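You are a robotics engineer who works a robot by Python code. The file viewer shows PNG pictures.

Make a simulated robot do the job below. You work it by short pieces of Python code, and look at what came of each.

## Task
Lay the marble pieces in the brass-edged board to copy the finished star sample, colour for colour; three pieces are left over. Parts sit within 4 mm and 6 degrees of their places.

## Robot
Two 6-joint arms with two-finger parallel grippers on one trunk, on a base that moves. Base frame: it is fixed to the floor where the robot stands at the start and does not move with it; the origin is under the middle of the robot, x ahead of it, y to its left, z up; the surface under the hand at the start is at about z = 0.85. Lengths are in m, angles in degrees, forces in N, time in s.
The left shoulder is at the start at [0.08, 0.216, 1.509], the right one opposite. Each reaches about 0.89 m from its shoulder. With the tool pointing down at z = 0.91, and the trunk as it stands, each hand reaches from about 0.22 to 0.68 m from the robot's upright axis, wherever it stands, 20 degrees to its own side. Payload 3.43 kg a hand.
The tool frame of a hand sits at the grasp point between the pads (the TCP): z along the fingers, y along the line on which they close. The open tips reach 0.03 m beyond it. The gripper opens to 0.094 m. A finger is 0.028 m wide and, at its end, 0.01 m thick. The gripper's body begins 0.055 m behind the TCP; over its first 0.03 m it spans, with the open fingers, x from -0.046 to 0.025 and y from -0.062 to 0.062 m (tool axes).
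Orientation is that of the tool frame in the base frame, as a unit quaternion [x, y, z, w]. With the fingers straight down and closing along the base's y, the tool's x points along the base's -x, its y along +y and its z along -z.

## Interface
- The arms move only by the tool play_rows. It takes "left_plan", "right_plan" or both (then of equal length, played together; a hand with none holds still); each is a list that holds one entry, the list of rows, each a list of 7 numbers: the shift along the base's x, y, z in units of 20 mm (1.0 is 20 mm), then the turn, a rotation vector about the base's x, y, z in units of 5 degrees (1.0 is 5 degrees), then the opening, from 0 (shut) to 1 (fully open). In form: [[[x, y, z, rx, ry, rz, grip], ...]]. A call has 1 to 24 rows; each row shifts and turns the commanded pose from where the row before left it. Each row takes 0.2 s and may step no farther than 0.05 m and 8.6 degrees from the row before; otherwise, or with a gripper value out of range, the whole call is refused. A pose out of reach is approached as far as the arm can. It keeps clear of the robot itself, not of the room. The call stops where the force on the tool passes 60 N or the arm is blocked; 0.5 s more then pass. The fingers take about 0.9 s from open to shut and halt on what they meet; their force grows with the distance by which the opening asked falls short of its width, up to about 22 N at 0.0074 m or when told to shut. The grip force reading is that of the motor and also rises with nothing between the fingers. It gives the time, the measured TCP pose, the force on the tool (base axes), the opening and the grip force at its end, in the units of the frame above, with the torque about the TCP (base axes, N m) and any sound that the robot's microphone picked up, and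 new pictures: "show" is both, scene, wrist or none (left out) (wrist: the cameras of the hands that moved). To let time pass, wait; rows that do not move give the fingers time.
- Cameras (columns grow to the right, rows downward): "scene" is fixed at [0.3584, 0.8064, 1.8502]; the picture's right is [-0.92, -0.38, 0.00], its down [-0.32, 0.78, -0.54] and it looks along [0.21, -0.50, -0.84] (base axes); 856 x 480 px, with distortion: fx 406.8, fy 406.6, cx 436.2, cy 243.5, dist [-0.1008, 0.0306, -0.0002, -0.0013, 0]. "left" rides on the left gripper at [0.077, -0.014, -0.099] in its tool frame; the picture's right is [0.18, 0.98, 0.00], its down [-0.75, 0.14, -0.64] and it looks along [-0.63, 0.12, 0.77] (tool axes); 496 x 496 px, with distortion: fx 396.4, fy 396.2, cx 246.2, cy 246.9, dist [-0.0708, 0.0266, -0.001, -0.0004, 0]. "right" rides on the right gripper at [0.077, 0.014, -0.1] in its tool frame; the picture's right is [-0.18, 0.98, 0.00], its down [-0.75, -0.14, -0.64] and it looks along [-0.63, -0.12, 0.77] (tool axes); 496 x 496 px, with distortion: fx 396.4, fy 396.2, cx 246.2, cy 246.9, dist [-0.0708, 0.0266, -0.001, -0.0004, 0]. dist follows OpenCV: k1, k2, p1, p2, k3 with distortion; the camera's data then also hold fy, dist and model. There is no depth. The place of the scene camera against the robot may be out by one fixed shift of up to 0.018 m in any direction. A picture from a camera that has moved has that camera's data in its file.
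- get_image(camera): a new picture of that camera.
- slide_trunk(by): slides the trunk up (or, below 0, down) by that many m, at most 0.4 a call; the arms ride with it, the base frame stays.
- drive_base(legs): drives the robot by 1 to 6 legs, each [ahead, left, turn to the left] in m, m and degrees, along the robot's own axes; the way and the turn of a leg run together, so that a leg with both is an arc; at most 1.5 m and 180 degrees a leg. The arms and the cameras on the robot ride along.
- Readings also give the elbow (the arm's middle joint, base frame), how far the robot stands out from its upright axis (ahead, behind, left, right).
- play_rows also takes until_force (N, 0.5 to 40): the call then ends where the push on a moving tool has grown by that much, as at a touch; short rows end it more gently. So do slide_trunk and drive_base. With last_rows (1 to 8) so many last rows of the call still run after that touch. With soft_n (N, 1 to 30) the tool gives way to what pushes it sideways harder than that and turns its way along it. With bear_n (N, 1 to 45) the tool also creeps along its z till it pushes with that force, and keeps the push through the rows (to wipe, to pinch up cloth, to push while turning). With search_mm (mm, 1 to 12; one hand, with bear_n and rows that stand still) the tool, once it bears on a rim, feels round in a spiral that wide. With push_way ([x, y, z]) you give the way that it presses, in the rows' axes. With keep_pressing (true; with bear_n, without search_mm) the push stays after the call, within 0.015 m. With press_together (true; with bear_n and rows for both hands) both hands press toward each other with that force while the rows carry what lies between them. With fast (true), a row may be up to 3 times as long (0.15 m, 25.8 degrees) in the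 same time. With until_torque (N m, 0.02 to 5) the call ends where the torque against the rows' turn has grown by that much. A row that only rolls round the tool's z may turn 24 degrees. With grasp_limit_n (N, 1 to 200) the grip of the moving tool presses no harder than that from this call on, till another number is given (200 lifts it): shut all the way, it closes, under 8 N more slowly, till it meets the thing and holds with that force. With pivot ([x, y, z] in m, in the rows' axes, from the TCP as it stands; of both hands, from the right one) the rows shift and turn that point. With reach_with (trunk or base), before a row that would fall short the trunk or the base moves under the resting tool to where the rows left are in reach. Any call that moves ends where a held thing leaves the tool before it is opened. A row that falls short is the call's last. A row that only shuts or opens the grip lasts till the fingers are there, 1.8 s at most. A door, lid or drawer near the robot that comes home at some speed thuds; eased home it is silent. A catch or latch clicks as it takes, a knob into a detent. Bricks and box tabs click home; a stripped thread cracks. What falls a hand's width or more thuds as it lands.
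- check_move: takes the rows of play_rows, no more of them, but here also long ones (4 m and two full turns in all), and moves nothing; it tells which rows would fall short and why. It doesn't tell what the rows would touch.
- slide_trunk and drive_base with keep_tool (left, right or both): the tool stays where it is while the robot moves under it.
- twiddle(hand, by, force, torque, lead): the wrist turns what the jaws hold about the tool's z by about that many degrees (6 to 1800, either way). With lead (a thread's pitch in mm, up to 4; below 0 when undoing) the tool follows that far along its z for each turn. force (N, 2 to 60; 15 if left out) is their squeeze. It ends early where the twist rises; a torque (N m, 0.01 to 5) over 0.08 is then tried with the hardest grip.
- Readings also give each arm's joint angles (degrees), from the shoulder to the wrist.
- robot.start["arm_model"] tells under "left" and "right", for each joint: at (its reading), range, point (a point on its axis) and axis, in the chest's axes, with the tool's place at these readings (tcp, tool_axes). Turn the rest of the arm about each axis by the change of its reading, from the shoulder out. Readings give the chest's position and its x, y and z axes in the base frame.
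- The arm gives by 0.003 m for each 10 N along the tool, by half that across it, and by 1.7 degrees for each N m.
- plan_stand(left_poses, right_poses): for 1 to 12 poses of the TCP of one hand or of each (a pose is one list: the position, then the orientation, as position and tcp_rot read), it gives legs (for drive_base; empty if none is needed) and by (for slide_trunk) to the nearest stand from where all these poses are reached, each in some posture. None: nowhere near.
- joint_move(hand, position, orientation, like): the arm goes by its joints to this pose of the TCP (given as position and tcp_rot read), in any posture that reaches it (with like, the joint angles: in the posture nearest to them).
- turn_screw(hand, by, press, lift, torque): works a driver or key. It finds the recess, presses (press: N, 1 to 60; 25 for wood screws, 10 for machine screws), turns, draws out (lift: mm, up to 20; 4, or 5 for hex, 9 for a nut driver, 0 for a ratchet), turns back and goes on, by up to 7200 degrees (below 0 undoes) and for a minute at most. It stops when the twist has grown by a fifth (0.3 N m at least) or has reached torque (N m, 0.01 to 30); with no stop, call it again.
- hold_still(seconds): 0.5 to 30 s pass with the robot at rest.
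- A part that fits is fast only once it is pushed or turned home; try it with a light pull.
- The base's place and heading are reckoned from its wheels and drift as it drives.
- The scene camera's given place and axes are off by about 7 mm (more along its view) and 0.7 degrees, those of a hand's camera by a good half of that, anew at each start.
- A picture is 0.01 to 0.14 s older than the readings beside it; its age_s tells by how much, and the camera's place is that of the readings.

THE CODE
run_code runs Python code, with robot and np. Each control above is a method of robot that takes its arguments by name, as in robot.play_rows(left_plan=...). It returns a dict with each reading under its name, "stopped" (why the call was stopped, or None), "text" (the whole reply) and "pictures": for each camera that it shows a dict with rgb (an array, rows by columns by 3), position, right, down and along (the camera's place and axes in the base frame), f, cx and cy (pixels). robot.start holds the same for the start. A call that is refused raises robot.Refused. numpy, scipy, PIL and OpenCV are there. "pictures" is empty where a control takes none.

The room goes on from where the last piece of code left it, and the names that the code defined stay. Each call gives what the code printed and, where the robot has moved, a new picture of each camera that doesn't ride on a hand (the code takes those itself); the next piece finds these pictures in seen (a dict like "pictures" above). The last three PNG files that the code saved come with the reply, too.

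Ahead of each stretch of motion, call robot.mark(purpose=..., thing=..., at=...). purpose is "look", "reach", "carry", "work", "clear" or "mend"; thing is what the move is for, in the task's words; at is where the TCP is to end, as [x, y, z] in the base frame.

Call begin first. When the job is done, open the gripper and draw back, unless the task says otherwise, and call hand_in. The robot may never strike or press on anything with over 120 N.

Request:
begin()

```text
The code runs in /workdir/runs/start0.
t: 0.0
left_position: [0.5108, 0.1506, 1.066]
left_tcp_rot: [0.0, 1.0, 0.0, 0.001]
left_force: [-0.8, 0.4, 0.3]
left_ft_torque: [-0.02, 0.01, 0.0]
left_finger_gap: 0.0937
left_gripper_force: 0.0
left_joint angles: [-8.6, 15.4, 0.0, 100.0, 0.0, -115.2, 8.6]
left_elbow: [0.2109, 0.1952, 1.1678]
right_position: [0.5776, -0.2724, 1.0664]
right_tcp_rot: [0.0, 1.0, 0.0, 0.0]
right_force: [-0.4, 0.8, -1.0]
right_ft_torque: [0.01, -0.02, -0.01]
right_finger_gap: 0.0938
right_gripper_force: 0.0
right_joint angles: [6.6, 25.4, 0.0, 84.8, 0.0, -110.3, -6.6]
right_elbow: [0.2662, -0.2373, 1.1974]
trunk travel left (down, up): [-0.84, 0.0]
robot x, y, heading: [-0.0018, -0.0021, -0.2]
stands out: [0.623, 0.332, 0.304, 0.335]
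chest position: [-0.0007, -0.0003, 1.509]
chest axes: [[1.0, 0.0, -0.0003], [0.0, 1.0, 0.0], [0.0003, 0.0, 1.0]]
at 0 s; pictures: scene
```

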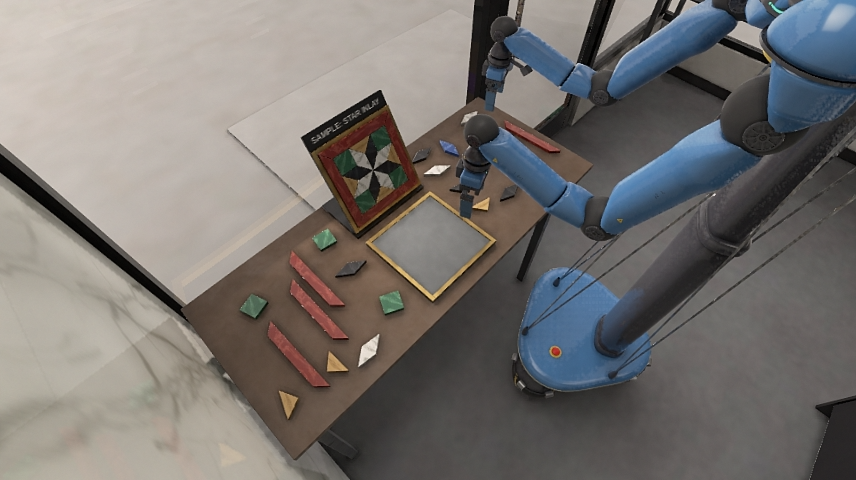

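```python
import cv2
from PIL import Image
print(robot.start.keys())
for k,v in robot.start['pictures'].items():
    print(k,{a:b for a,b in v.items() if a!='rgb'})
P={}
for c in ['scene','left','right']:
    r=robot.get_image(camera=c)
    print(r.keys() if c=='scene' else '')
    P[c]=r['pictures'][c]
    print({a:b for a,b in P[c].items() if a!='rgb'})
def save(name,rgb,s=1,crop=None):
    if crop: rgb=rgb[crop[1]:crop[3],crop[0]:crop[2]]
    im=cv2.resize(np.ascontiguousarray(rgb),None,fx=s,fy=s,interpolation=cv2.INTER_CUBIC)
    Image.fromarray(im).save(name)
save('s.png',P['scene']['rgb'],3,(170,70,610,470))
save('l.png',P['left']['rgb'],2)
save('r.png',P['right']['rgb'],2)
```

```text
dict_keys(['stopped', 'text', 't', 'left_position', 'left_tcp_rot', 'left_force', 'left_ft_torque', 'left_finger_gap', 'left_gripper_force', 'left_joint angles', 'left_elbow', 'right_position', 'right_tcp_rot', 'right_force', 'right_ft_torque', 'right_finger_gap', 'right_gripper_force', 'right_joint angles', 'right_elbow', 'trunk travel left (down, up)', 'robot x, y, heading', 'stands out', 'chest position', 'chest axes', 'pictures', 'arm_model'])
scene {'position': array([0.3584, 0.8064, 1.8502]), 'right': array([-0.9247, -0.3806,  0.    ]), 'down': array([-0.3199,  0.7774, -0.5416]), 'along': array([ 0.2061, -0.5009, -0.8406]), 'f': 406.8, 'cx': 436.2, 'cy': 243.5, 'fy': 406.6, 'dist': array([-0.1008,  0.0306, -0.0002, -0.0013,  0.    ]), 'model': 'radial', 'age_s': 0.052}
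right {'position': array([ 0.4986, -0.258 ,  1.167 ]), 'right': array([1.832e-01, 9.831e-01, 5.000e-04]), 'down': array([ 0.7534, -0.1408,  0.6423]), 'along': array([ 0.6315, -0.1173, -0.7664]), 'f': 396.4, 'cx': 246.2, 'cy': 246.9, 'fy': 396.2, 'dist': array([-0.0708,  0.0266, -0.001 , -0.0004,  0.    ]), 'model': 'radial', 'age_s': 0.037}
left {'position': array([0.4327, 0.1357, 1.1641]), 'right': array([-0.1842,  0.9829,  0.    ]), 'down': array([0.7511, 0.1408, 0.645 ]), 'along': array([ 0.634 ,  0.1188, -0.7642]), 'f': 396.4, 'cx': 246.2, 'cy': 246.9, 'fy': 396.2, 'dist': array([-0.0708,  0.0266, -0.001 , -0.0004,  0.    ]), 'model': 'radial', 'age_s': 0.039}
dict_keys(['stopped', 'text', 'taken', 'pictures'])
{'position': array([0.3584, 0.8064, 1.8502]), 'right': array([-0.9247, -0.3806,  0.    ]), 'down': array([-0.3199,  0.7774, -0.5416]), 'along': array([ 0.2061, -0.5009, -0.8406]), 'f': 406.8, 'cx': 436.2, 'cy': 243.5, 'fy': 406.6, 'dist': array([-0.1008,  0.0306, -0.0002, -0.0013,  0.    ]), 'model': 'radial', 'age_s': 0.052}

{'position': array([0.4327, 0.1357, 1.1641]), 'right': array([-0.1842,  0.9829,  0.    ]), 'down': array([0.7511, 0.1408, 0.645 ]), 'along': array([ 0.634 ,  0.1188, -0.7642]), 'f': 396.4, 'cx': 246.2, 'cy': 246.9, 'fy': 396.2, 'dist': array([-0.0708,  0.0266, -0.001 , -0.0004,  0.    ]), 'model': 'radial', 'age_s': 0.039}

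{'position': array([ 0.4986, -0.258 ,  1.167 ]), 'right': array([1.832e-01, 9.831e-01, 5.000e-04]), 'down': array([ 0.7534, -0.1408,  0.6423]), 'along': array([ 0.6315, -0.1173, -0.7664]), 'f': 396.4, 'cx': 246.2, 'cy': 246.9, 'fy': 396.2, 'dist': array([-0.0708,  0.0266, -0.001 , -0.0004,  0.    ]), 'model': 'radial', 'age_s': 0.037}
at 0 s; pictures: s.png, l.png, r.png
```

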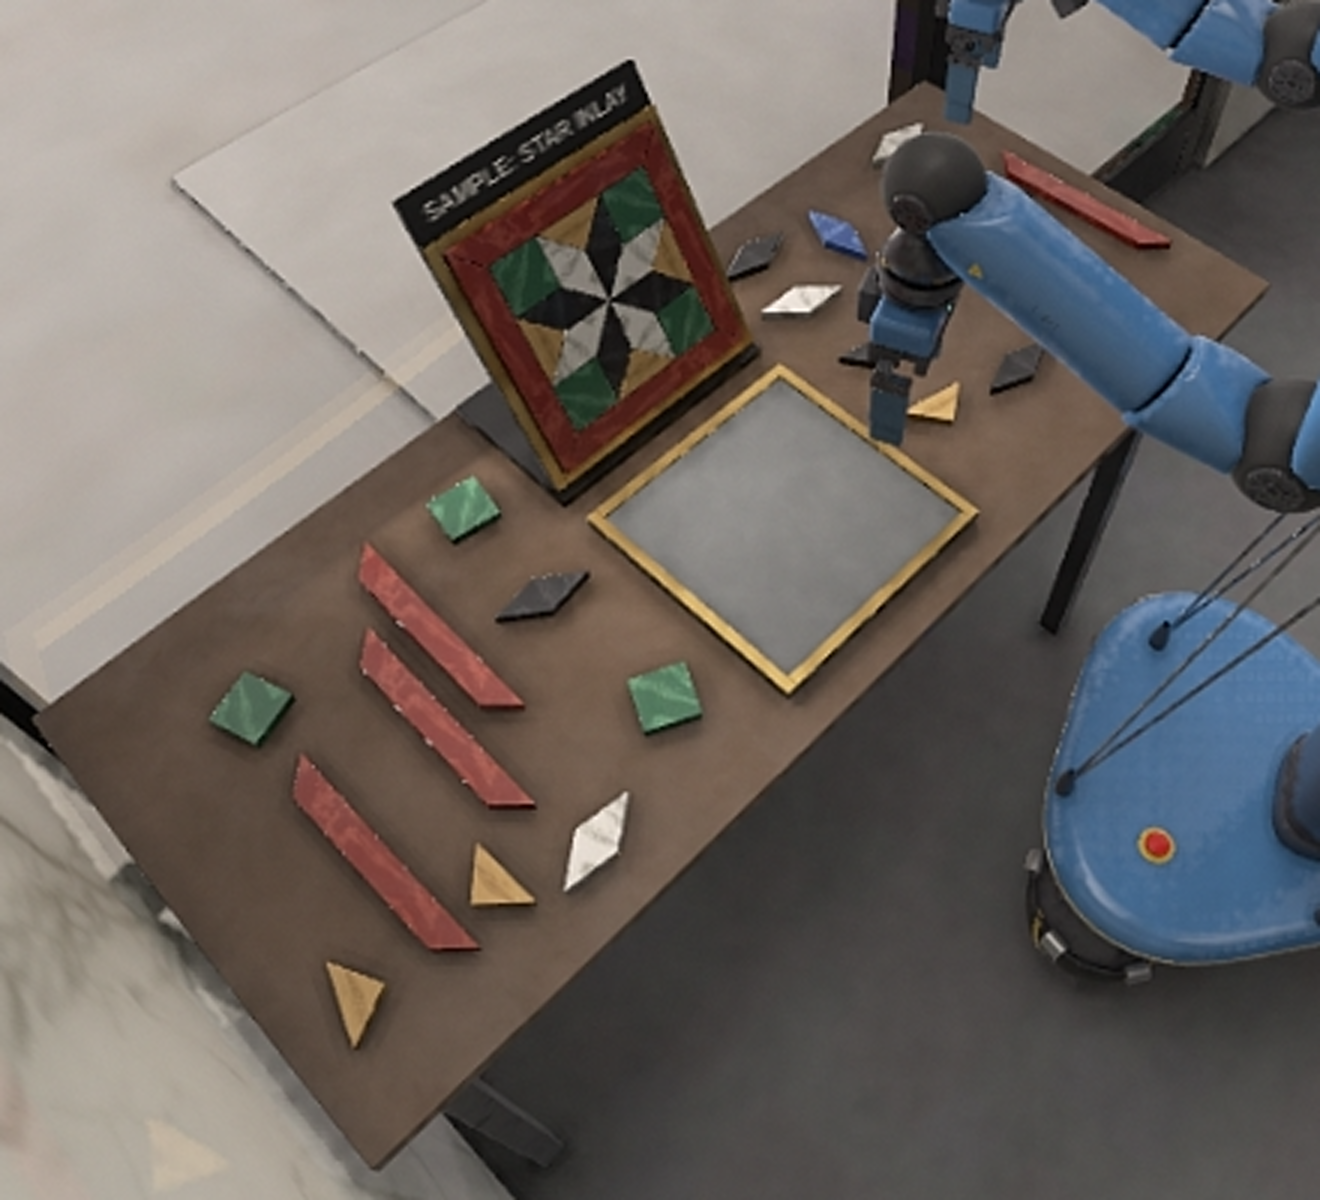

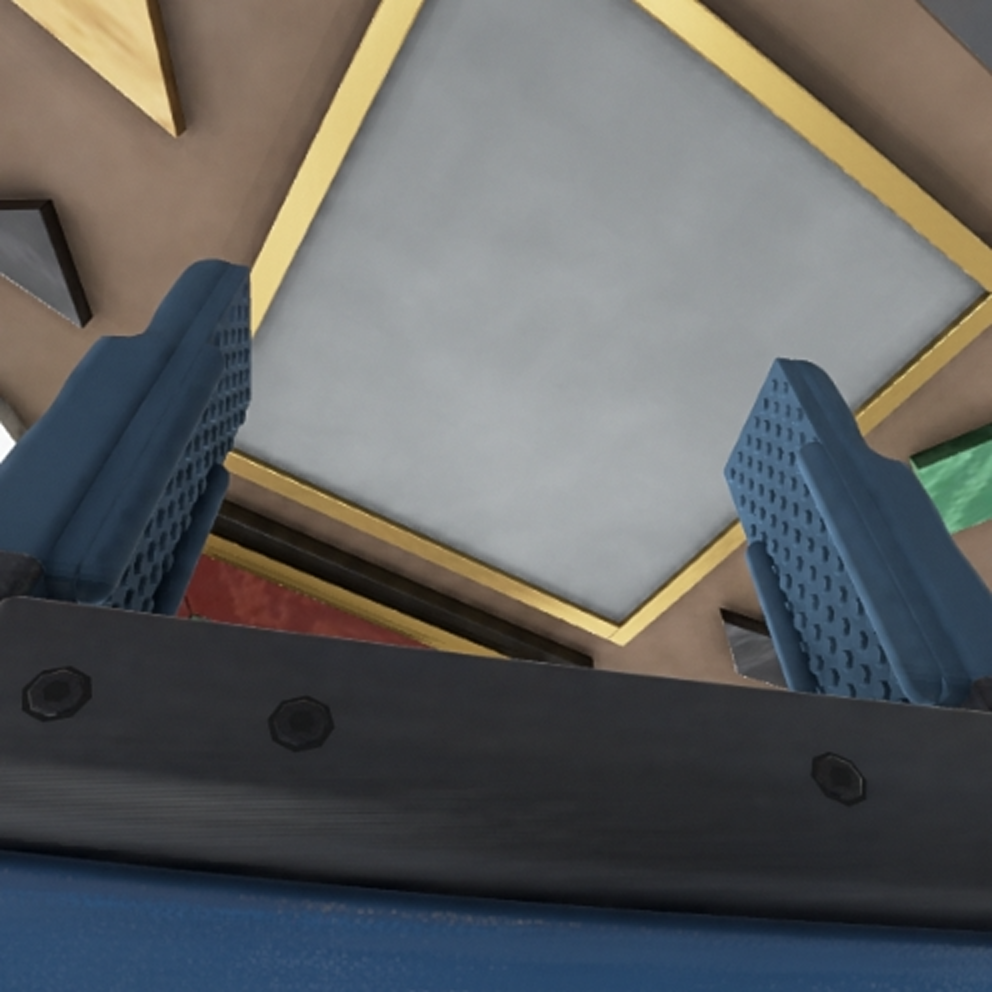

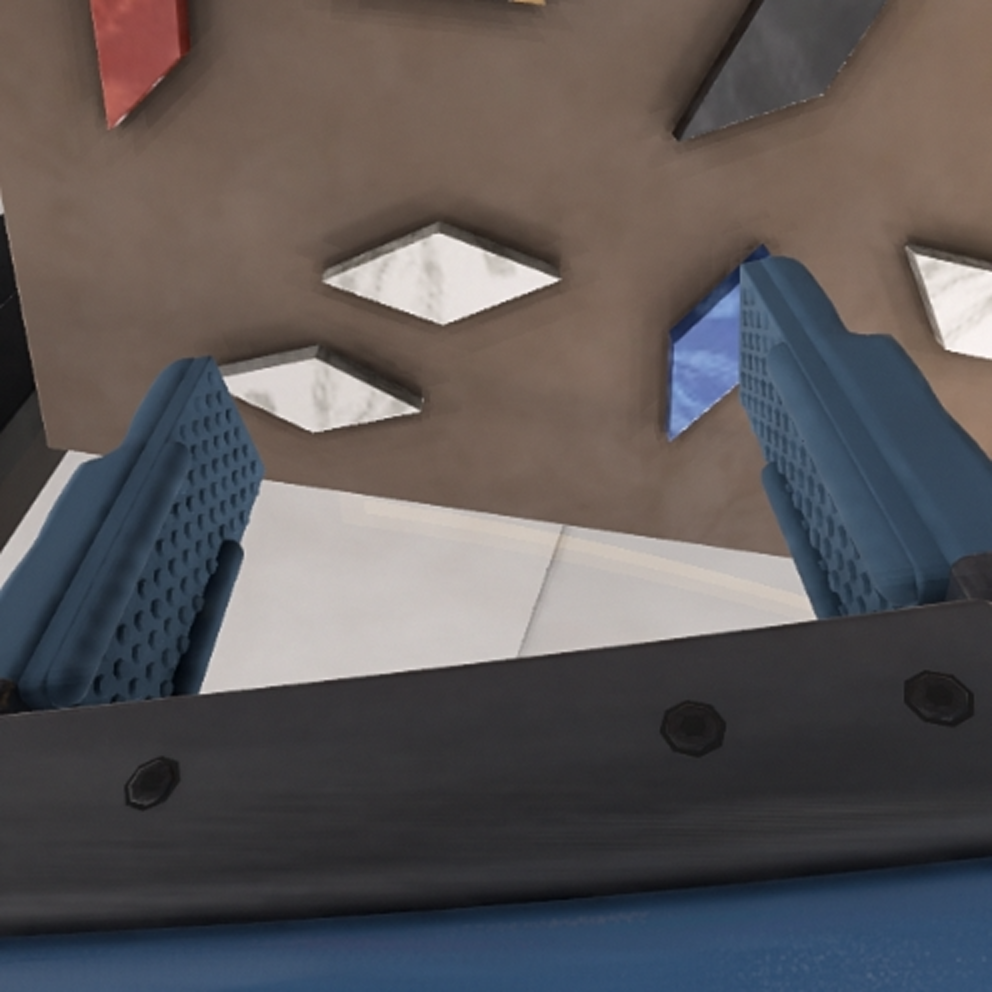

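```python
from scipy.spatial.transform import Rotation as Rot
def Kd(c): return np.array([[c['f'],0,c['cx']],[0,c['fy'],c['cy']],[0,0,1.]]),np.array(c['dist'],float)
def Rc(c): return np.array([c['right'],c['down'],c['along']],float)
def proj(c,X):
    X=np.asarray(X,float); sh=X.shape[:-1]
    Y=(X.reshape(-1,3)-c['position'])@Rc(c).T
    x=Y[:,0]/Y[:,2]; y=Y[:,1]/Y[:,2]; k1,k2,p1,p2,k3=c['dist']
    r2=x*x+y*y; g=1+k1*r2+k2*r2*r2+k3*r2**3
    xd=x*g+2*p1*x*y+p2*(r2+2*x*x); yd=y*g+p1*(r2+2*y*y)+2*p2*x*y
    uv=np.stack([c['f']*xd+c['cx'],c['fy']*yd+c['cy']],-1)
    uv[(Y[:,2]<0.01)|(r2>3)]=-1e4
    return uv.reshape(sh+(2,))
def ray(c,uv):
    K,d=Kd(c); uv=np.asarray(uv,float).reshape(-1,1,2)
    n=cv2.undistortPointsIter(uv,K,d,None,None,(cv2.TERM_CRITERIA_COUNT|cv2.TERM_CRITERIA_EPS,50,1e-9)).reshape(-1,2)
    return np.c_[n,np.ones(len(n))]@Rc(c)
def unproj(c,uv,z):
    d=ray(c,uv); t=(z-c['position'][2])/d[:,2]
    return c['position']+d*t[:,None]
def topdown(c,z,xr,yr,res,rgb=None):
    # picture up = +x, picture left = +y
    xs=np.arange(xr[1],xr[0],-res); ys=np.arange(yr[1],yr[0],-res)
    X,Y=np.meshgrid(xs,ys,indexing='ij')
    uv=proj(c,np.stack([X,Y,np.full_like(X,z)],-1)).astype(np.float32)
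    return cv2.remap(np.ascontiguousarray(c['rgb'] if rgb is None else rgb),uv[...,0],uv[...,1],cv2.INTER_CUBIC)
def grid(im,xr,yr,res,step=0.05):
    im=im.copy()
    for x in np.arange(np.ceil(xr[0]/step)*step,xr[1],step):
        r=int(round((xr[1]-x)/res)); cv2.line(im,(0,r),(12,r),(255,255,0),1); cv2.putText(im,'%.2f'%x,(14,r+4),0,0.4,(255,255,0),1)
        for y in np.arange(np.ceil(yr[0]/step)*step,yr[1],step):
            cc=int(round((yr[1]-y)/res)); cv2.drawMarker(im,(cc,r),(0,255,255),cv2.MARKER_CROSS,5,1)
    for y in np.arange(np.ceil(yr[0]/step)*step,yr[1],step):
        cc=int(round((yr[1]-y)/res)); cv2.putText(im,'%.2f'%y,(cc-15,12),0,0.4,(255,255,0),1)
    return im
acc=[robot.get_image(camera='scene')['pictures']['scene']['rgb'].astype(np.float32) for i in range(6)]
S0=dict(P['scene']); S0['rgb']=np.clip(np.mean(acc,0),0,255).astype(np.uint8)
L0=P['left'];R0=P['right']
xr=(0.25,0.9);yr=(-0.65,0.9)
Image.fromarray(grid(topdown(S0,0.858,xr,yr,0.001),xr,yr,0.001)).save('s.png')
a=topdown(L0,0.858,xr,yr,0.001); b=topdown(R0,0.858,xr,yr,0.001)
Image.fromarray(grid(a,xr,yr,0.001)).save('l.png')
Image.fromarray(grid(b,xr,yr,0.001)).save('r.png')
print(robot.start['arm_model'])
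```

```text
{'left': {'at': [-8.62, 15.36, 0.0, 99.98, 0.0, -115.17, 8.61], 'range': [[-107.0, 107.0], [-66.0, 124.0], [0.0, 0.0], [2.0, 147.0], [-164.0, 164.0], [-115.0, 115.0], [-172.0, 172.0]], 'point': [[0.0796, 0.2157, 0.1021], [0.0796, 0.2157, 0.0002], [0.1081, 0.2114, -0.1046], [0.2099, 0.1959, -0.3394], [0.3164, 0.1798, -0.3294], [0.5093, 0.1506, -0.2369], [0.5095, 0.1505, -0.3069]], 'axis': [[-0.0003, 0.0, 1.0], [-0.1498, -0.9887, 0.0], [0.0, 0.0, 0.0], [-0.1498, -0.9887, 0.0], [-0.8934, 0.1354, -0.4283], [-0.1498, -0.9887, -0.0001], [-0.0033, 0.0004, 1.0]], 'slides': [False, False, False, False, False, False, False], 'tcp': [0.51, 0.1505, -0.4419], 'tool_axes': [[-1.0, 0.0, -0.0033], [0.0, 1.0, -0.0004], [0.0033, -0.0004, -1.0]]}, 'right': {'at': [6.58, 25.45, 0.0, 84.81, 0.0, -110.26, -6.58], 'range': [[-107.0, 107.0], [-66.0, 124.0], [0.0, 0.0], [2.0, 147.0], [-164.0, 164.0], [-115.0, 115.0], [-172.0, 172.0]], 'point': [[0.0796, -0.2156, 0.1021], [0.0796, -0.2156, 0.0002], [0.126, -0.2209, -0.0979], [0.2676, -0.2373, -0.3111], [0.375, -0.2497, -0.3106], [0.5762, -0.2729, -0.2358], [0.5763, -0.2729, -0.3058]], 'axis': [[0.0003, 0.0, -1.0], [-0.1147, -0.9934, 0.0], [0.0, 0.0, 0.0], [-0.1147, -0.9934, 0.0], [0.9319, -0.1076, 0.3465], [-0.1147, -0.9934, 0.0001], [0.0002, -0.0001, -1.0]], 'slides': [False, False, False, False, False, False, False], 'tcp': [0.5763, -0.2729, -0.4408], 'tool_axes': [[-1.0, 0.0, -0.0002], [0.0, 1.0, -0.0001], [0.0002, -0.0001, -1.0]]}}
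at 0 s; pictures: s.png, l.png, r.png
```

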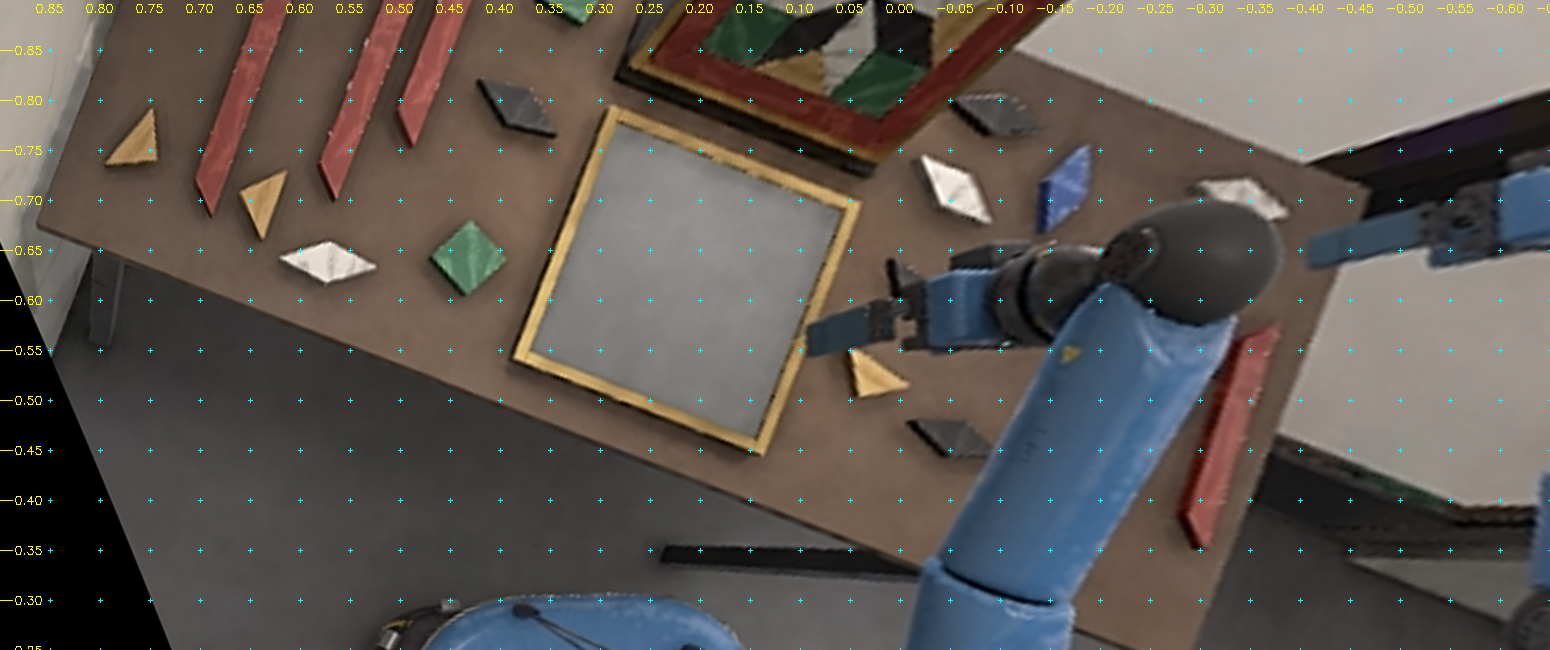

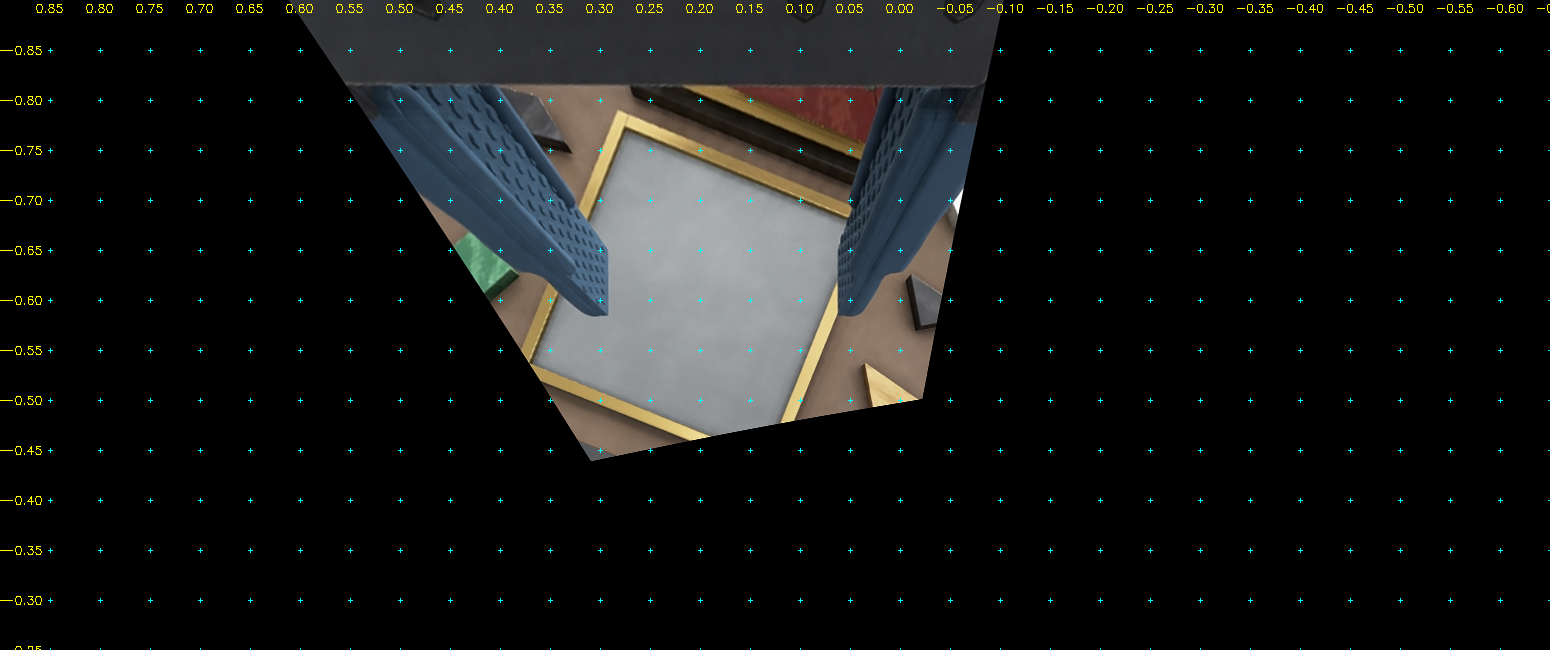

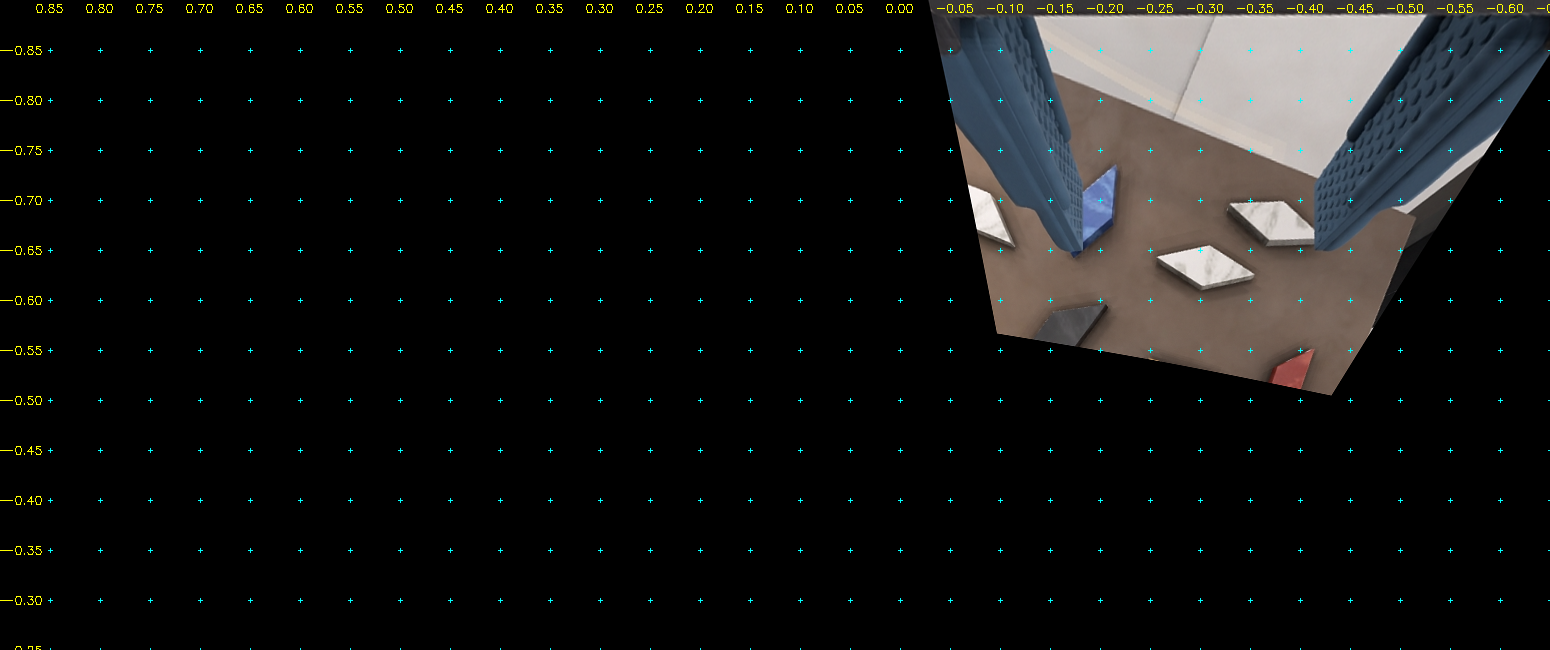

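```python
acc=[robot.get_image(camera='scene')['pictures']['scene']['rgb'].astype(np.float32) for i in range(6)]+acc
S0['rgb']=np.clip(np.mean(acc,0),0,255).astype(np.uint8)
xr=(0.2,1.2);yr=(-0.55,0.95)
Image.fromarray(grid(topdown(S0,0.858,xr,yr,0.001),xr,yr,0.001)).save('s.png')
save('l.png',S0['rgb'],7,(295,85,435,245))
# sample outer red corners
src=np.float32([[443,252],[652,122],[743,335],[567,473]])/3+np.float32([170,70])-1/3
dst=np.float32([[100,100],[900,100],[900,900],[100,900]])
H=cv2.getPerspectiveTransform(src,dst)
Image.fromarray(cv2.warpPerspective(S0['rgb'],H,(1000,1000),flags=cv2.INTER_CUBIC)).save('r.png')
```

```text
at 0 s; pictures: s.png, l.png, r.png
```

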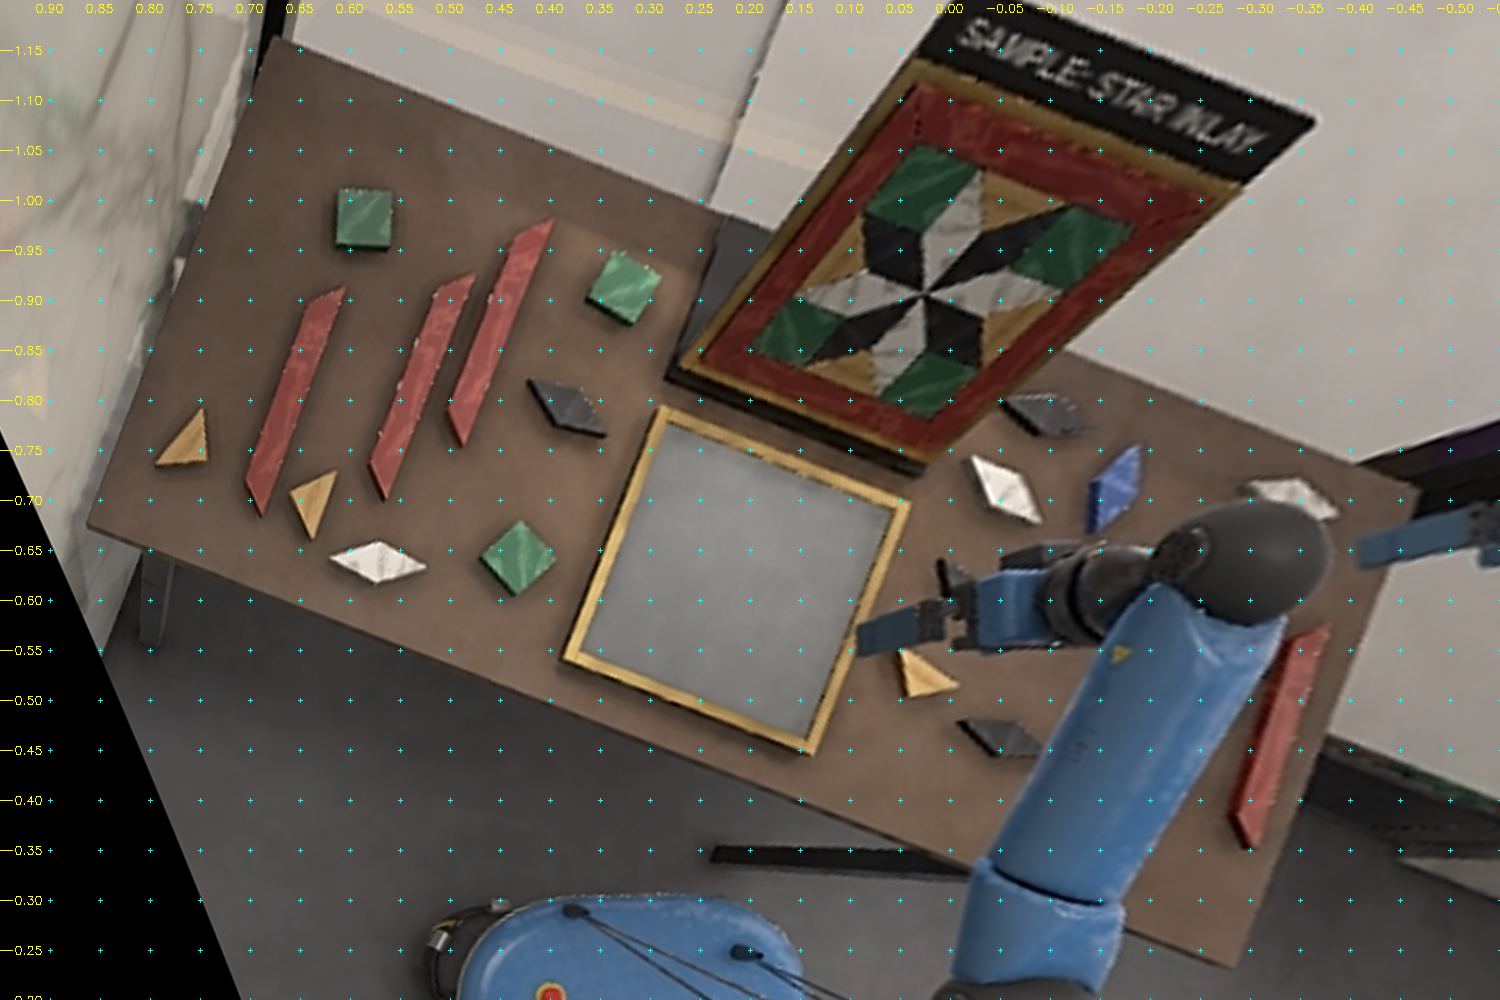

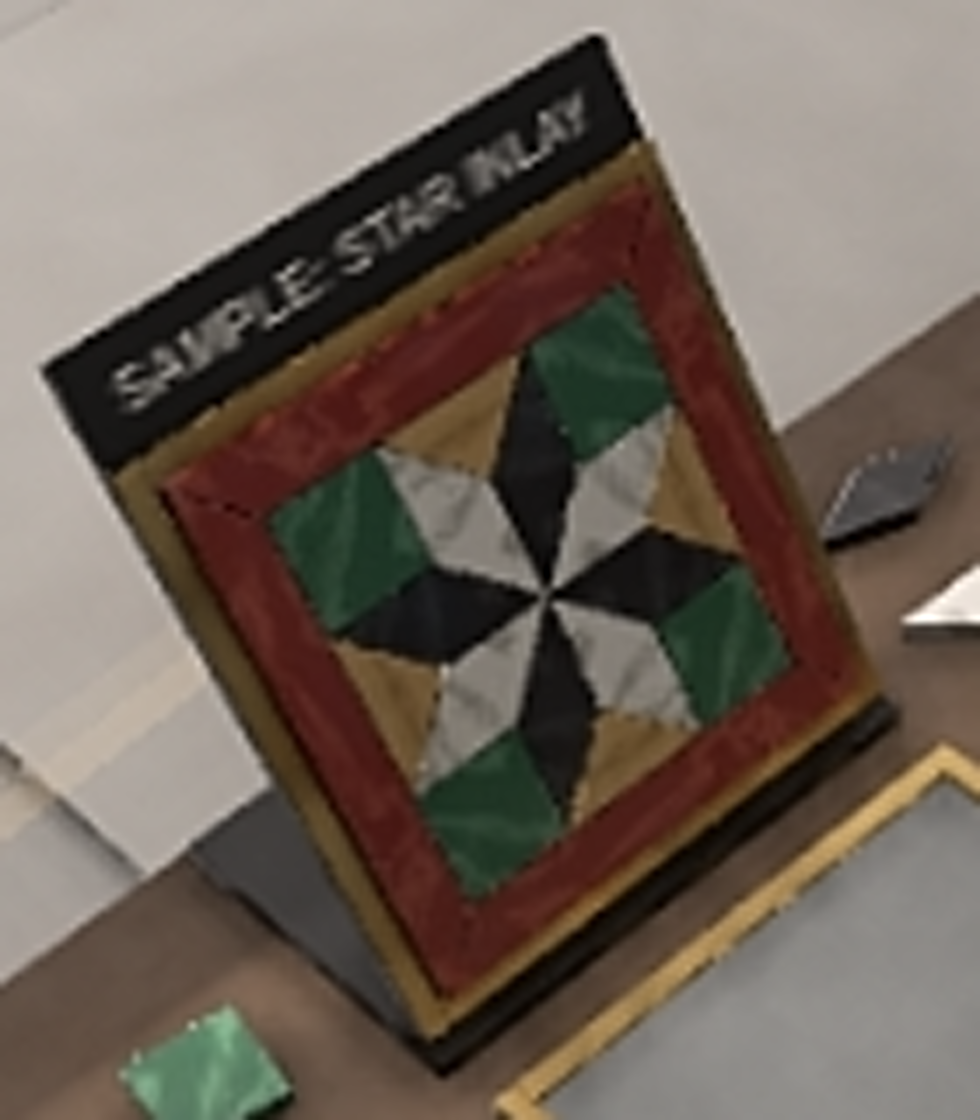

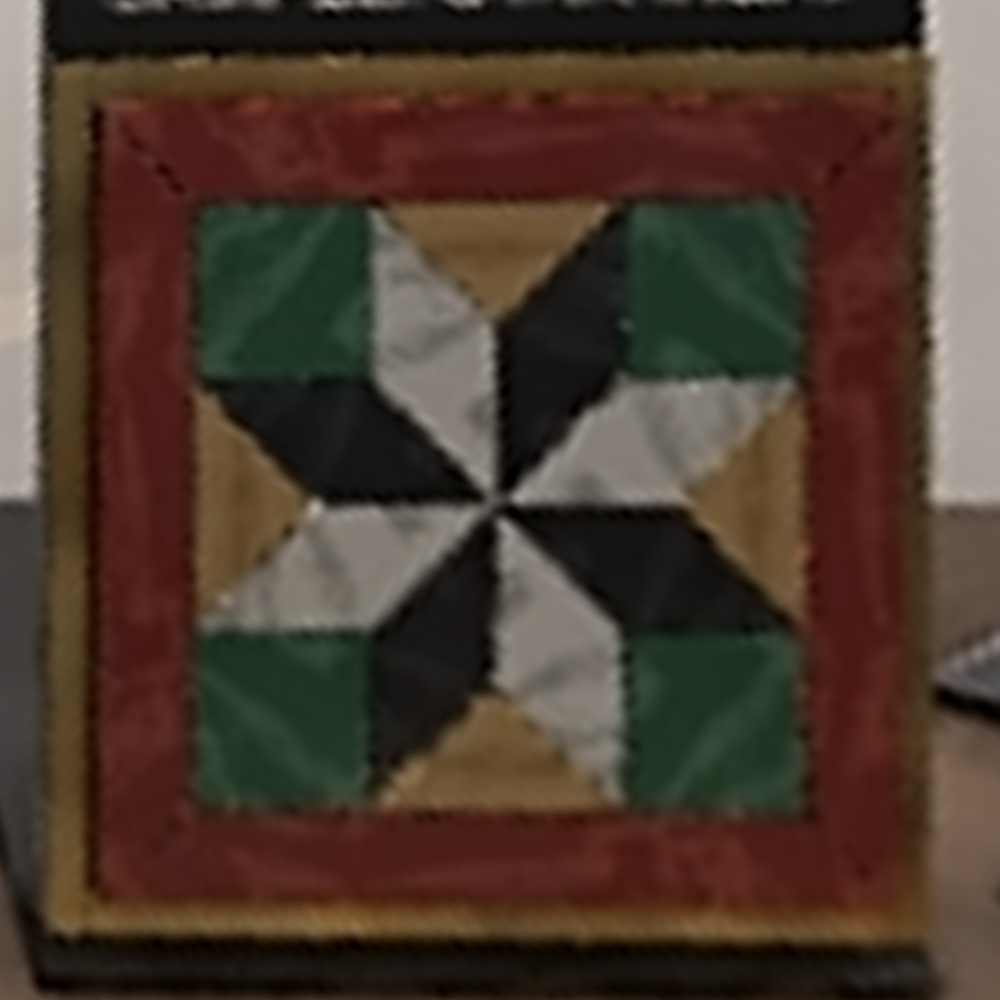

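```python
from scipy.optimize import least_squares
K,d=Kd(S0)
obj=np.float32([[-.12,.12,0],[.12,.12,0],[.12,-.12,0],[-.12,-.12,0]])
ok,rv,tv=cv2.solvePnP(obj,src,K,d,flags=cv2.SOLVEPNP_IPPE)
Rm=Rc(S0).T@cv2.Rodrigues(rv)[0]; t=Rc(S0).T@tv.ravel()+S0['position']
print('sample axes',Rm.T.round(3),'centre',t.round(3)); print((obj@Rm.T+t).round(3))
for z in [0.15,0.2,0.25,0.3,0.35]:
    print(z,unproj(S0,[[526,330],[556,281],[613,377],[612,345]],z).round(3).tolist())
for z in [0.85,0.86,0.87]:
    print(z,'scene board',unproj(S0,np.array([[587,517],[780,365],[979,511],[789,694]])/3+[170,70]-np.array(1/3),z).round(4).tolist())
    print(z,'left board',unproj(L0,np.array([[622,644],[620,622],[988,291]])/2-.25,z).round(4).tolist())
print(unproj(S0,np.array([[35,717],[375,1168],[1268,286],[925,82]])/3+[170,70],0.85).round(3))
save('s.png',S0['rgb'],6,(440,0,600,230))
save('l.png',S0['rgb'],3,(490,0,856,420))
```

```text
sample axes [[-0.359 -0.933 -0.013]
 [ 0.435 -0.18   0.882]
 [-0.826  0.311  0.47 ]] centre [0.828 0.139 1.003]
[[0.923 0.229 1.111]
 [0.837 0.005 1.108]
 [0.733 0.048 0.896]
 [0.819 0.272 0.899]]
0.15 [[0.236, 0.062, 0.15], [0.17, -0.227, 0.15], [-0.168, 0.128, 0.15], [-0.139, -0.011, 0.15]]
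0.2 [[0.239, 0.084, 0.2], [0.175, -0.197, 0.2], [-0.152, 0.148, 0.2], [-0.124, 0.013, 0.2]]
0.25 [[0.243, 0.106, 0.25], [0.181, -0.166, 0.25], [-0.137, 0.168, 0.25], [-0.109, 0.037, 0.25]]
0.3 [[0.247, 0.128, 0.3], [0.186, -0.136, 0.3], [-0.121, 0.188, 0.3], [-0.095, 0.061, 0.3]]
0.35 [[0.25, 0.15, 0.35], [0.192, -0.106, 0.35], [-0.106, 0.208, 0.35], [-0.08, 0.086, 0.35]]
0.85 scene board [[0.7982, 0.2848, 0.85], [0.6984, 0.0349, 0.85], [0.4452, 0.1319, 0.85], [0.5424, 0.384, 0.85]]
0.85 left board [[0.7981, 0.2857, 0.85], [0.7783, 0.2784, 0.85], [0.5395, 0.3756, 0.85]]
0.86 scene board [[0.7938, 0.29, 0.86], [0.695, 0.0426, 0.86], [0.4443, 0.1387, 0.86], [0.5406, 0.3882, 0.86]]
0.86 left board [[0.7865, 0.2809, 0.86], [0.7673, 0.2739, 0.86], [0.5361, 0.3679, 0.86]]
0.87 scene board [[0.7894, 0.2952, 0.87], [0.6916, 0.0504, 0.87], [0.4435, 0.1454, 0.87], [0.5388, 0.3924, 0.87]]
0.87 left board [[0.7748, 0.2761, 0.87], [0.7563, 0.2693, 0.87], [0.5327, 0.3603, 0.87]]
[[ 1.167  0.674  0.85 ]
 [ 0.677  0.863  0.85 ]
 [ 0.23  -0.287  0.85 ]
 [ 0.709 -0.476  0.85 ]]
at 0 s; pictures: s.png, l.png
```

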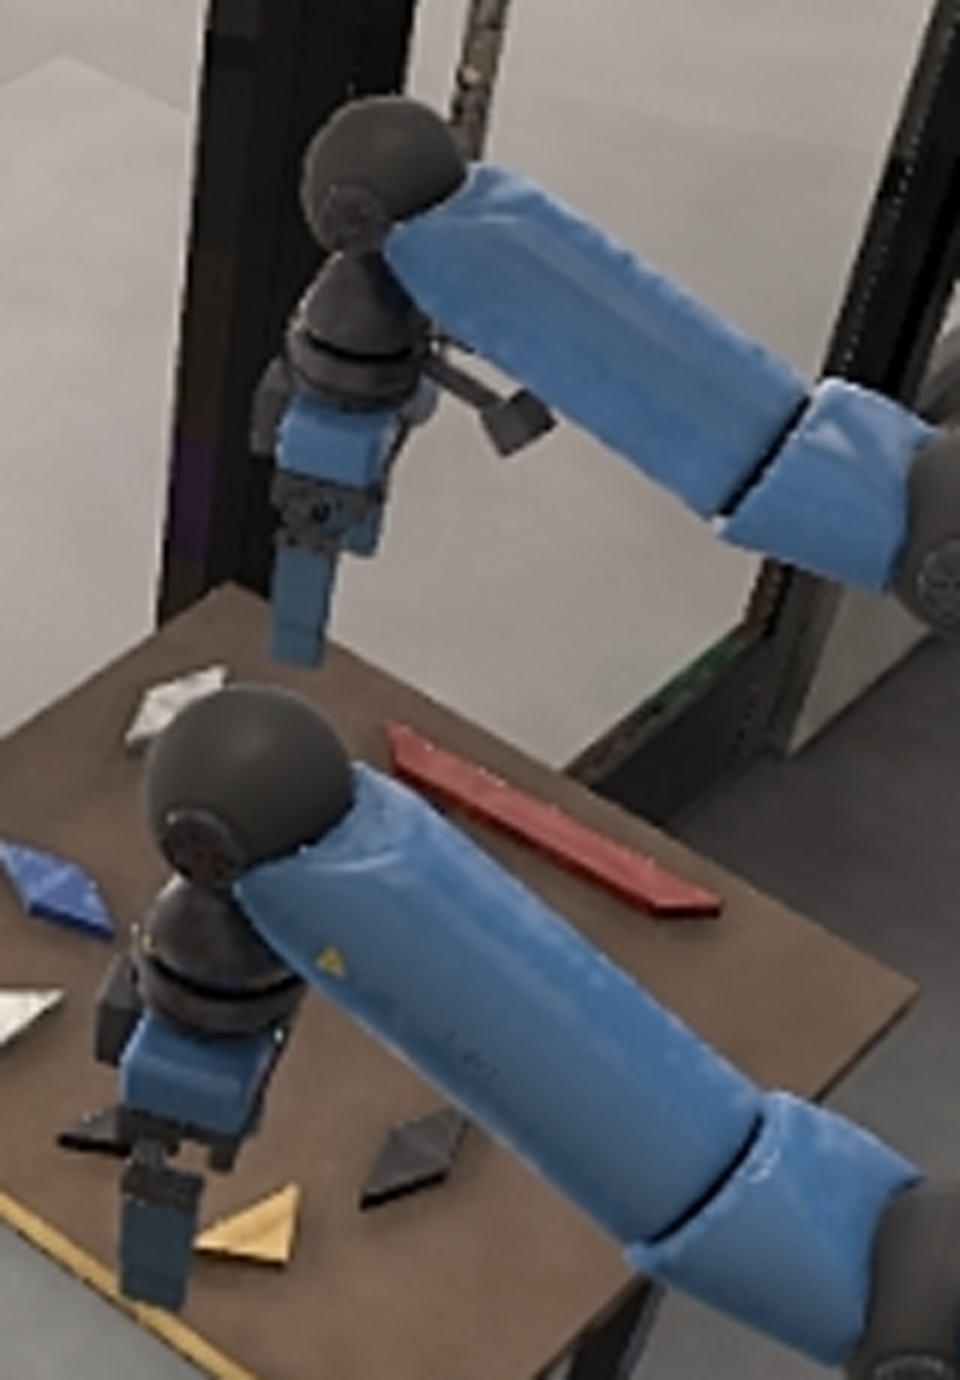

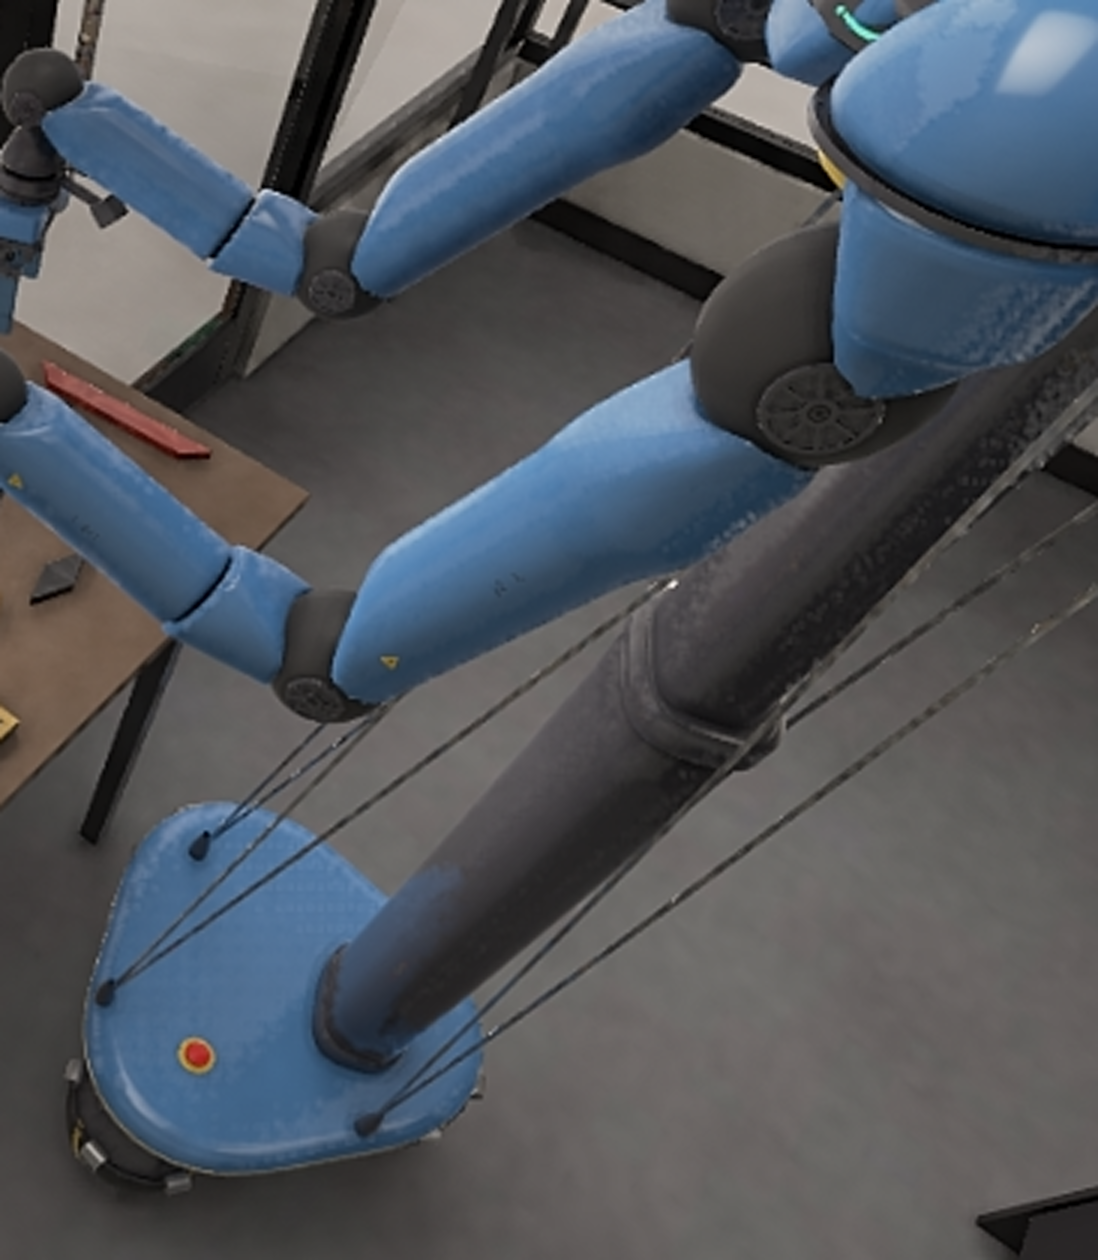

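```python
th=np.radians(-21.2); A=np.array([np.cos(th),np.sin(th)]); Lf=np.array([-np.sin(th),np.cos(th)])
C0=np.array([0.614,0.207])
tgt=C0-0.42*A-0.01*Lf
def R2(a): return np.array([[np.cos(a),-np.sin(a)],[np.sin(a),np.cos(a)]])
leg=R2(-th/2)@tgt/(np.sin(th/2)/(th/2))
print(tgt,leg)
robot.mark(purpose='reach',thing='marble pieces and board',at=[*(tgt+R2(th)@[0.51,0.15]).tolist(),1.066])
r=robot.drive_base(legs=[[float(leg[0]),float(leg[1]),-21.2]])
print(r['text'])
L1=robot.get_image(camera='left')['pictures']['left'];R1=robot.get_image(camera='right')['pictures']['right']
save('l.png',L1['rgb'],2);save('r.png',R1['rgb'],2)
```

```text
[0.21880776 0.34955908] [0.15163554 0.38604236]
t: 3.1
left_position: [0.7475, 0.2995, 1.065]
left_tcp_rot: [0.187, 0.982, -0.001, 0.0]
left_force: [-0.5, -1.1, -0.2]
left_ft_torque: [0.02, 0.01, 0.01]
left_finger_gap: 0.0937
left_gripper_force: 0.1
left_joint angles: [-8.6, 15.4, 0.0, 100.0, 0.0, -115.2, 8.6]
left_elbow: [0.4853, 0.4524, 1.1653]
right_position: [0.6543, -0.1179, 1.0672]
right_tcp_rot: [0.187, 0.982, -0.001, -0.002]
right_force: [-0.1, 0.8, 0.1]
right_ft_torque: [-0.01, -0.01, 0.03]
right_finger_gap: 0.0938
right_gripper_force: 0.0
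right_joint angles: [6.6, 25.4, 0.0, 84.8, 0.0, -110.3, -6.6]
right_elbow: [0.3796, 0.0289, 1.1974]
trunk travel left (down, up): [-0.84, 0.0]
robot x, y, heading: [0.2179, 0.3475, -21.7]
stands out: [0.623, 0.393, 0.363, 0.345]
chest position: [0.2192, 0.3488, 1.5092]
chest axes: [[0.9296, -0.3685, -0.0007], [0.3685, 0.9296, -0.0012], [0.0011, 0.0009, 1.0]]
at 3 s; pictures: scene, l.png, r.png
```

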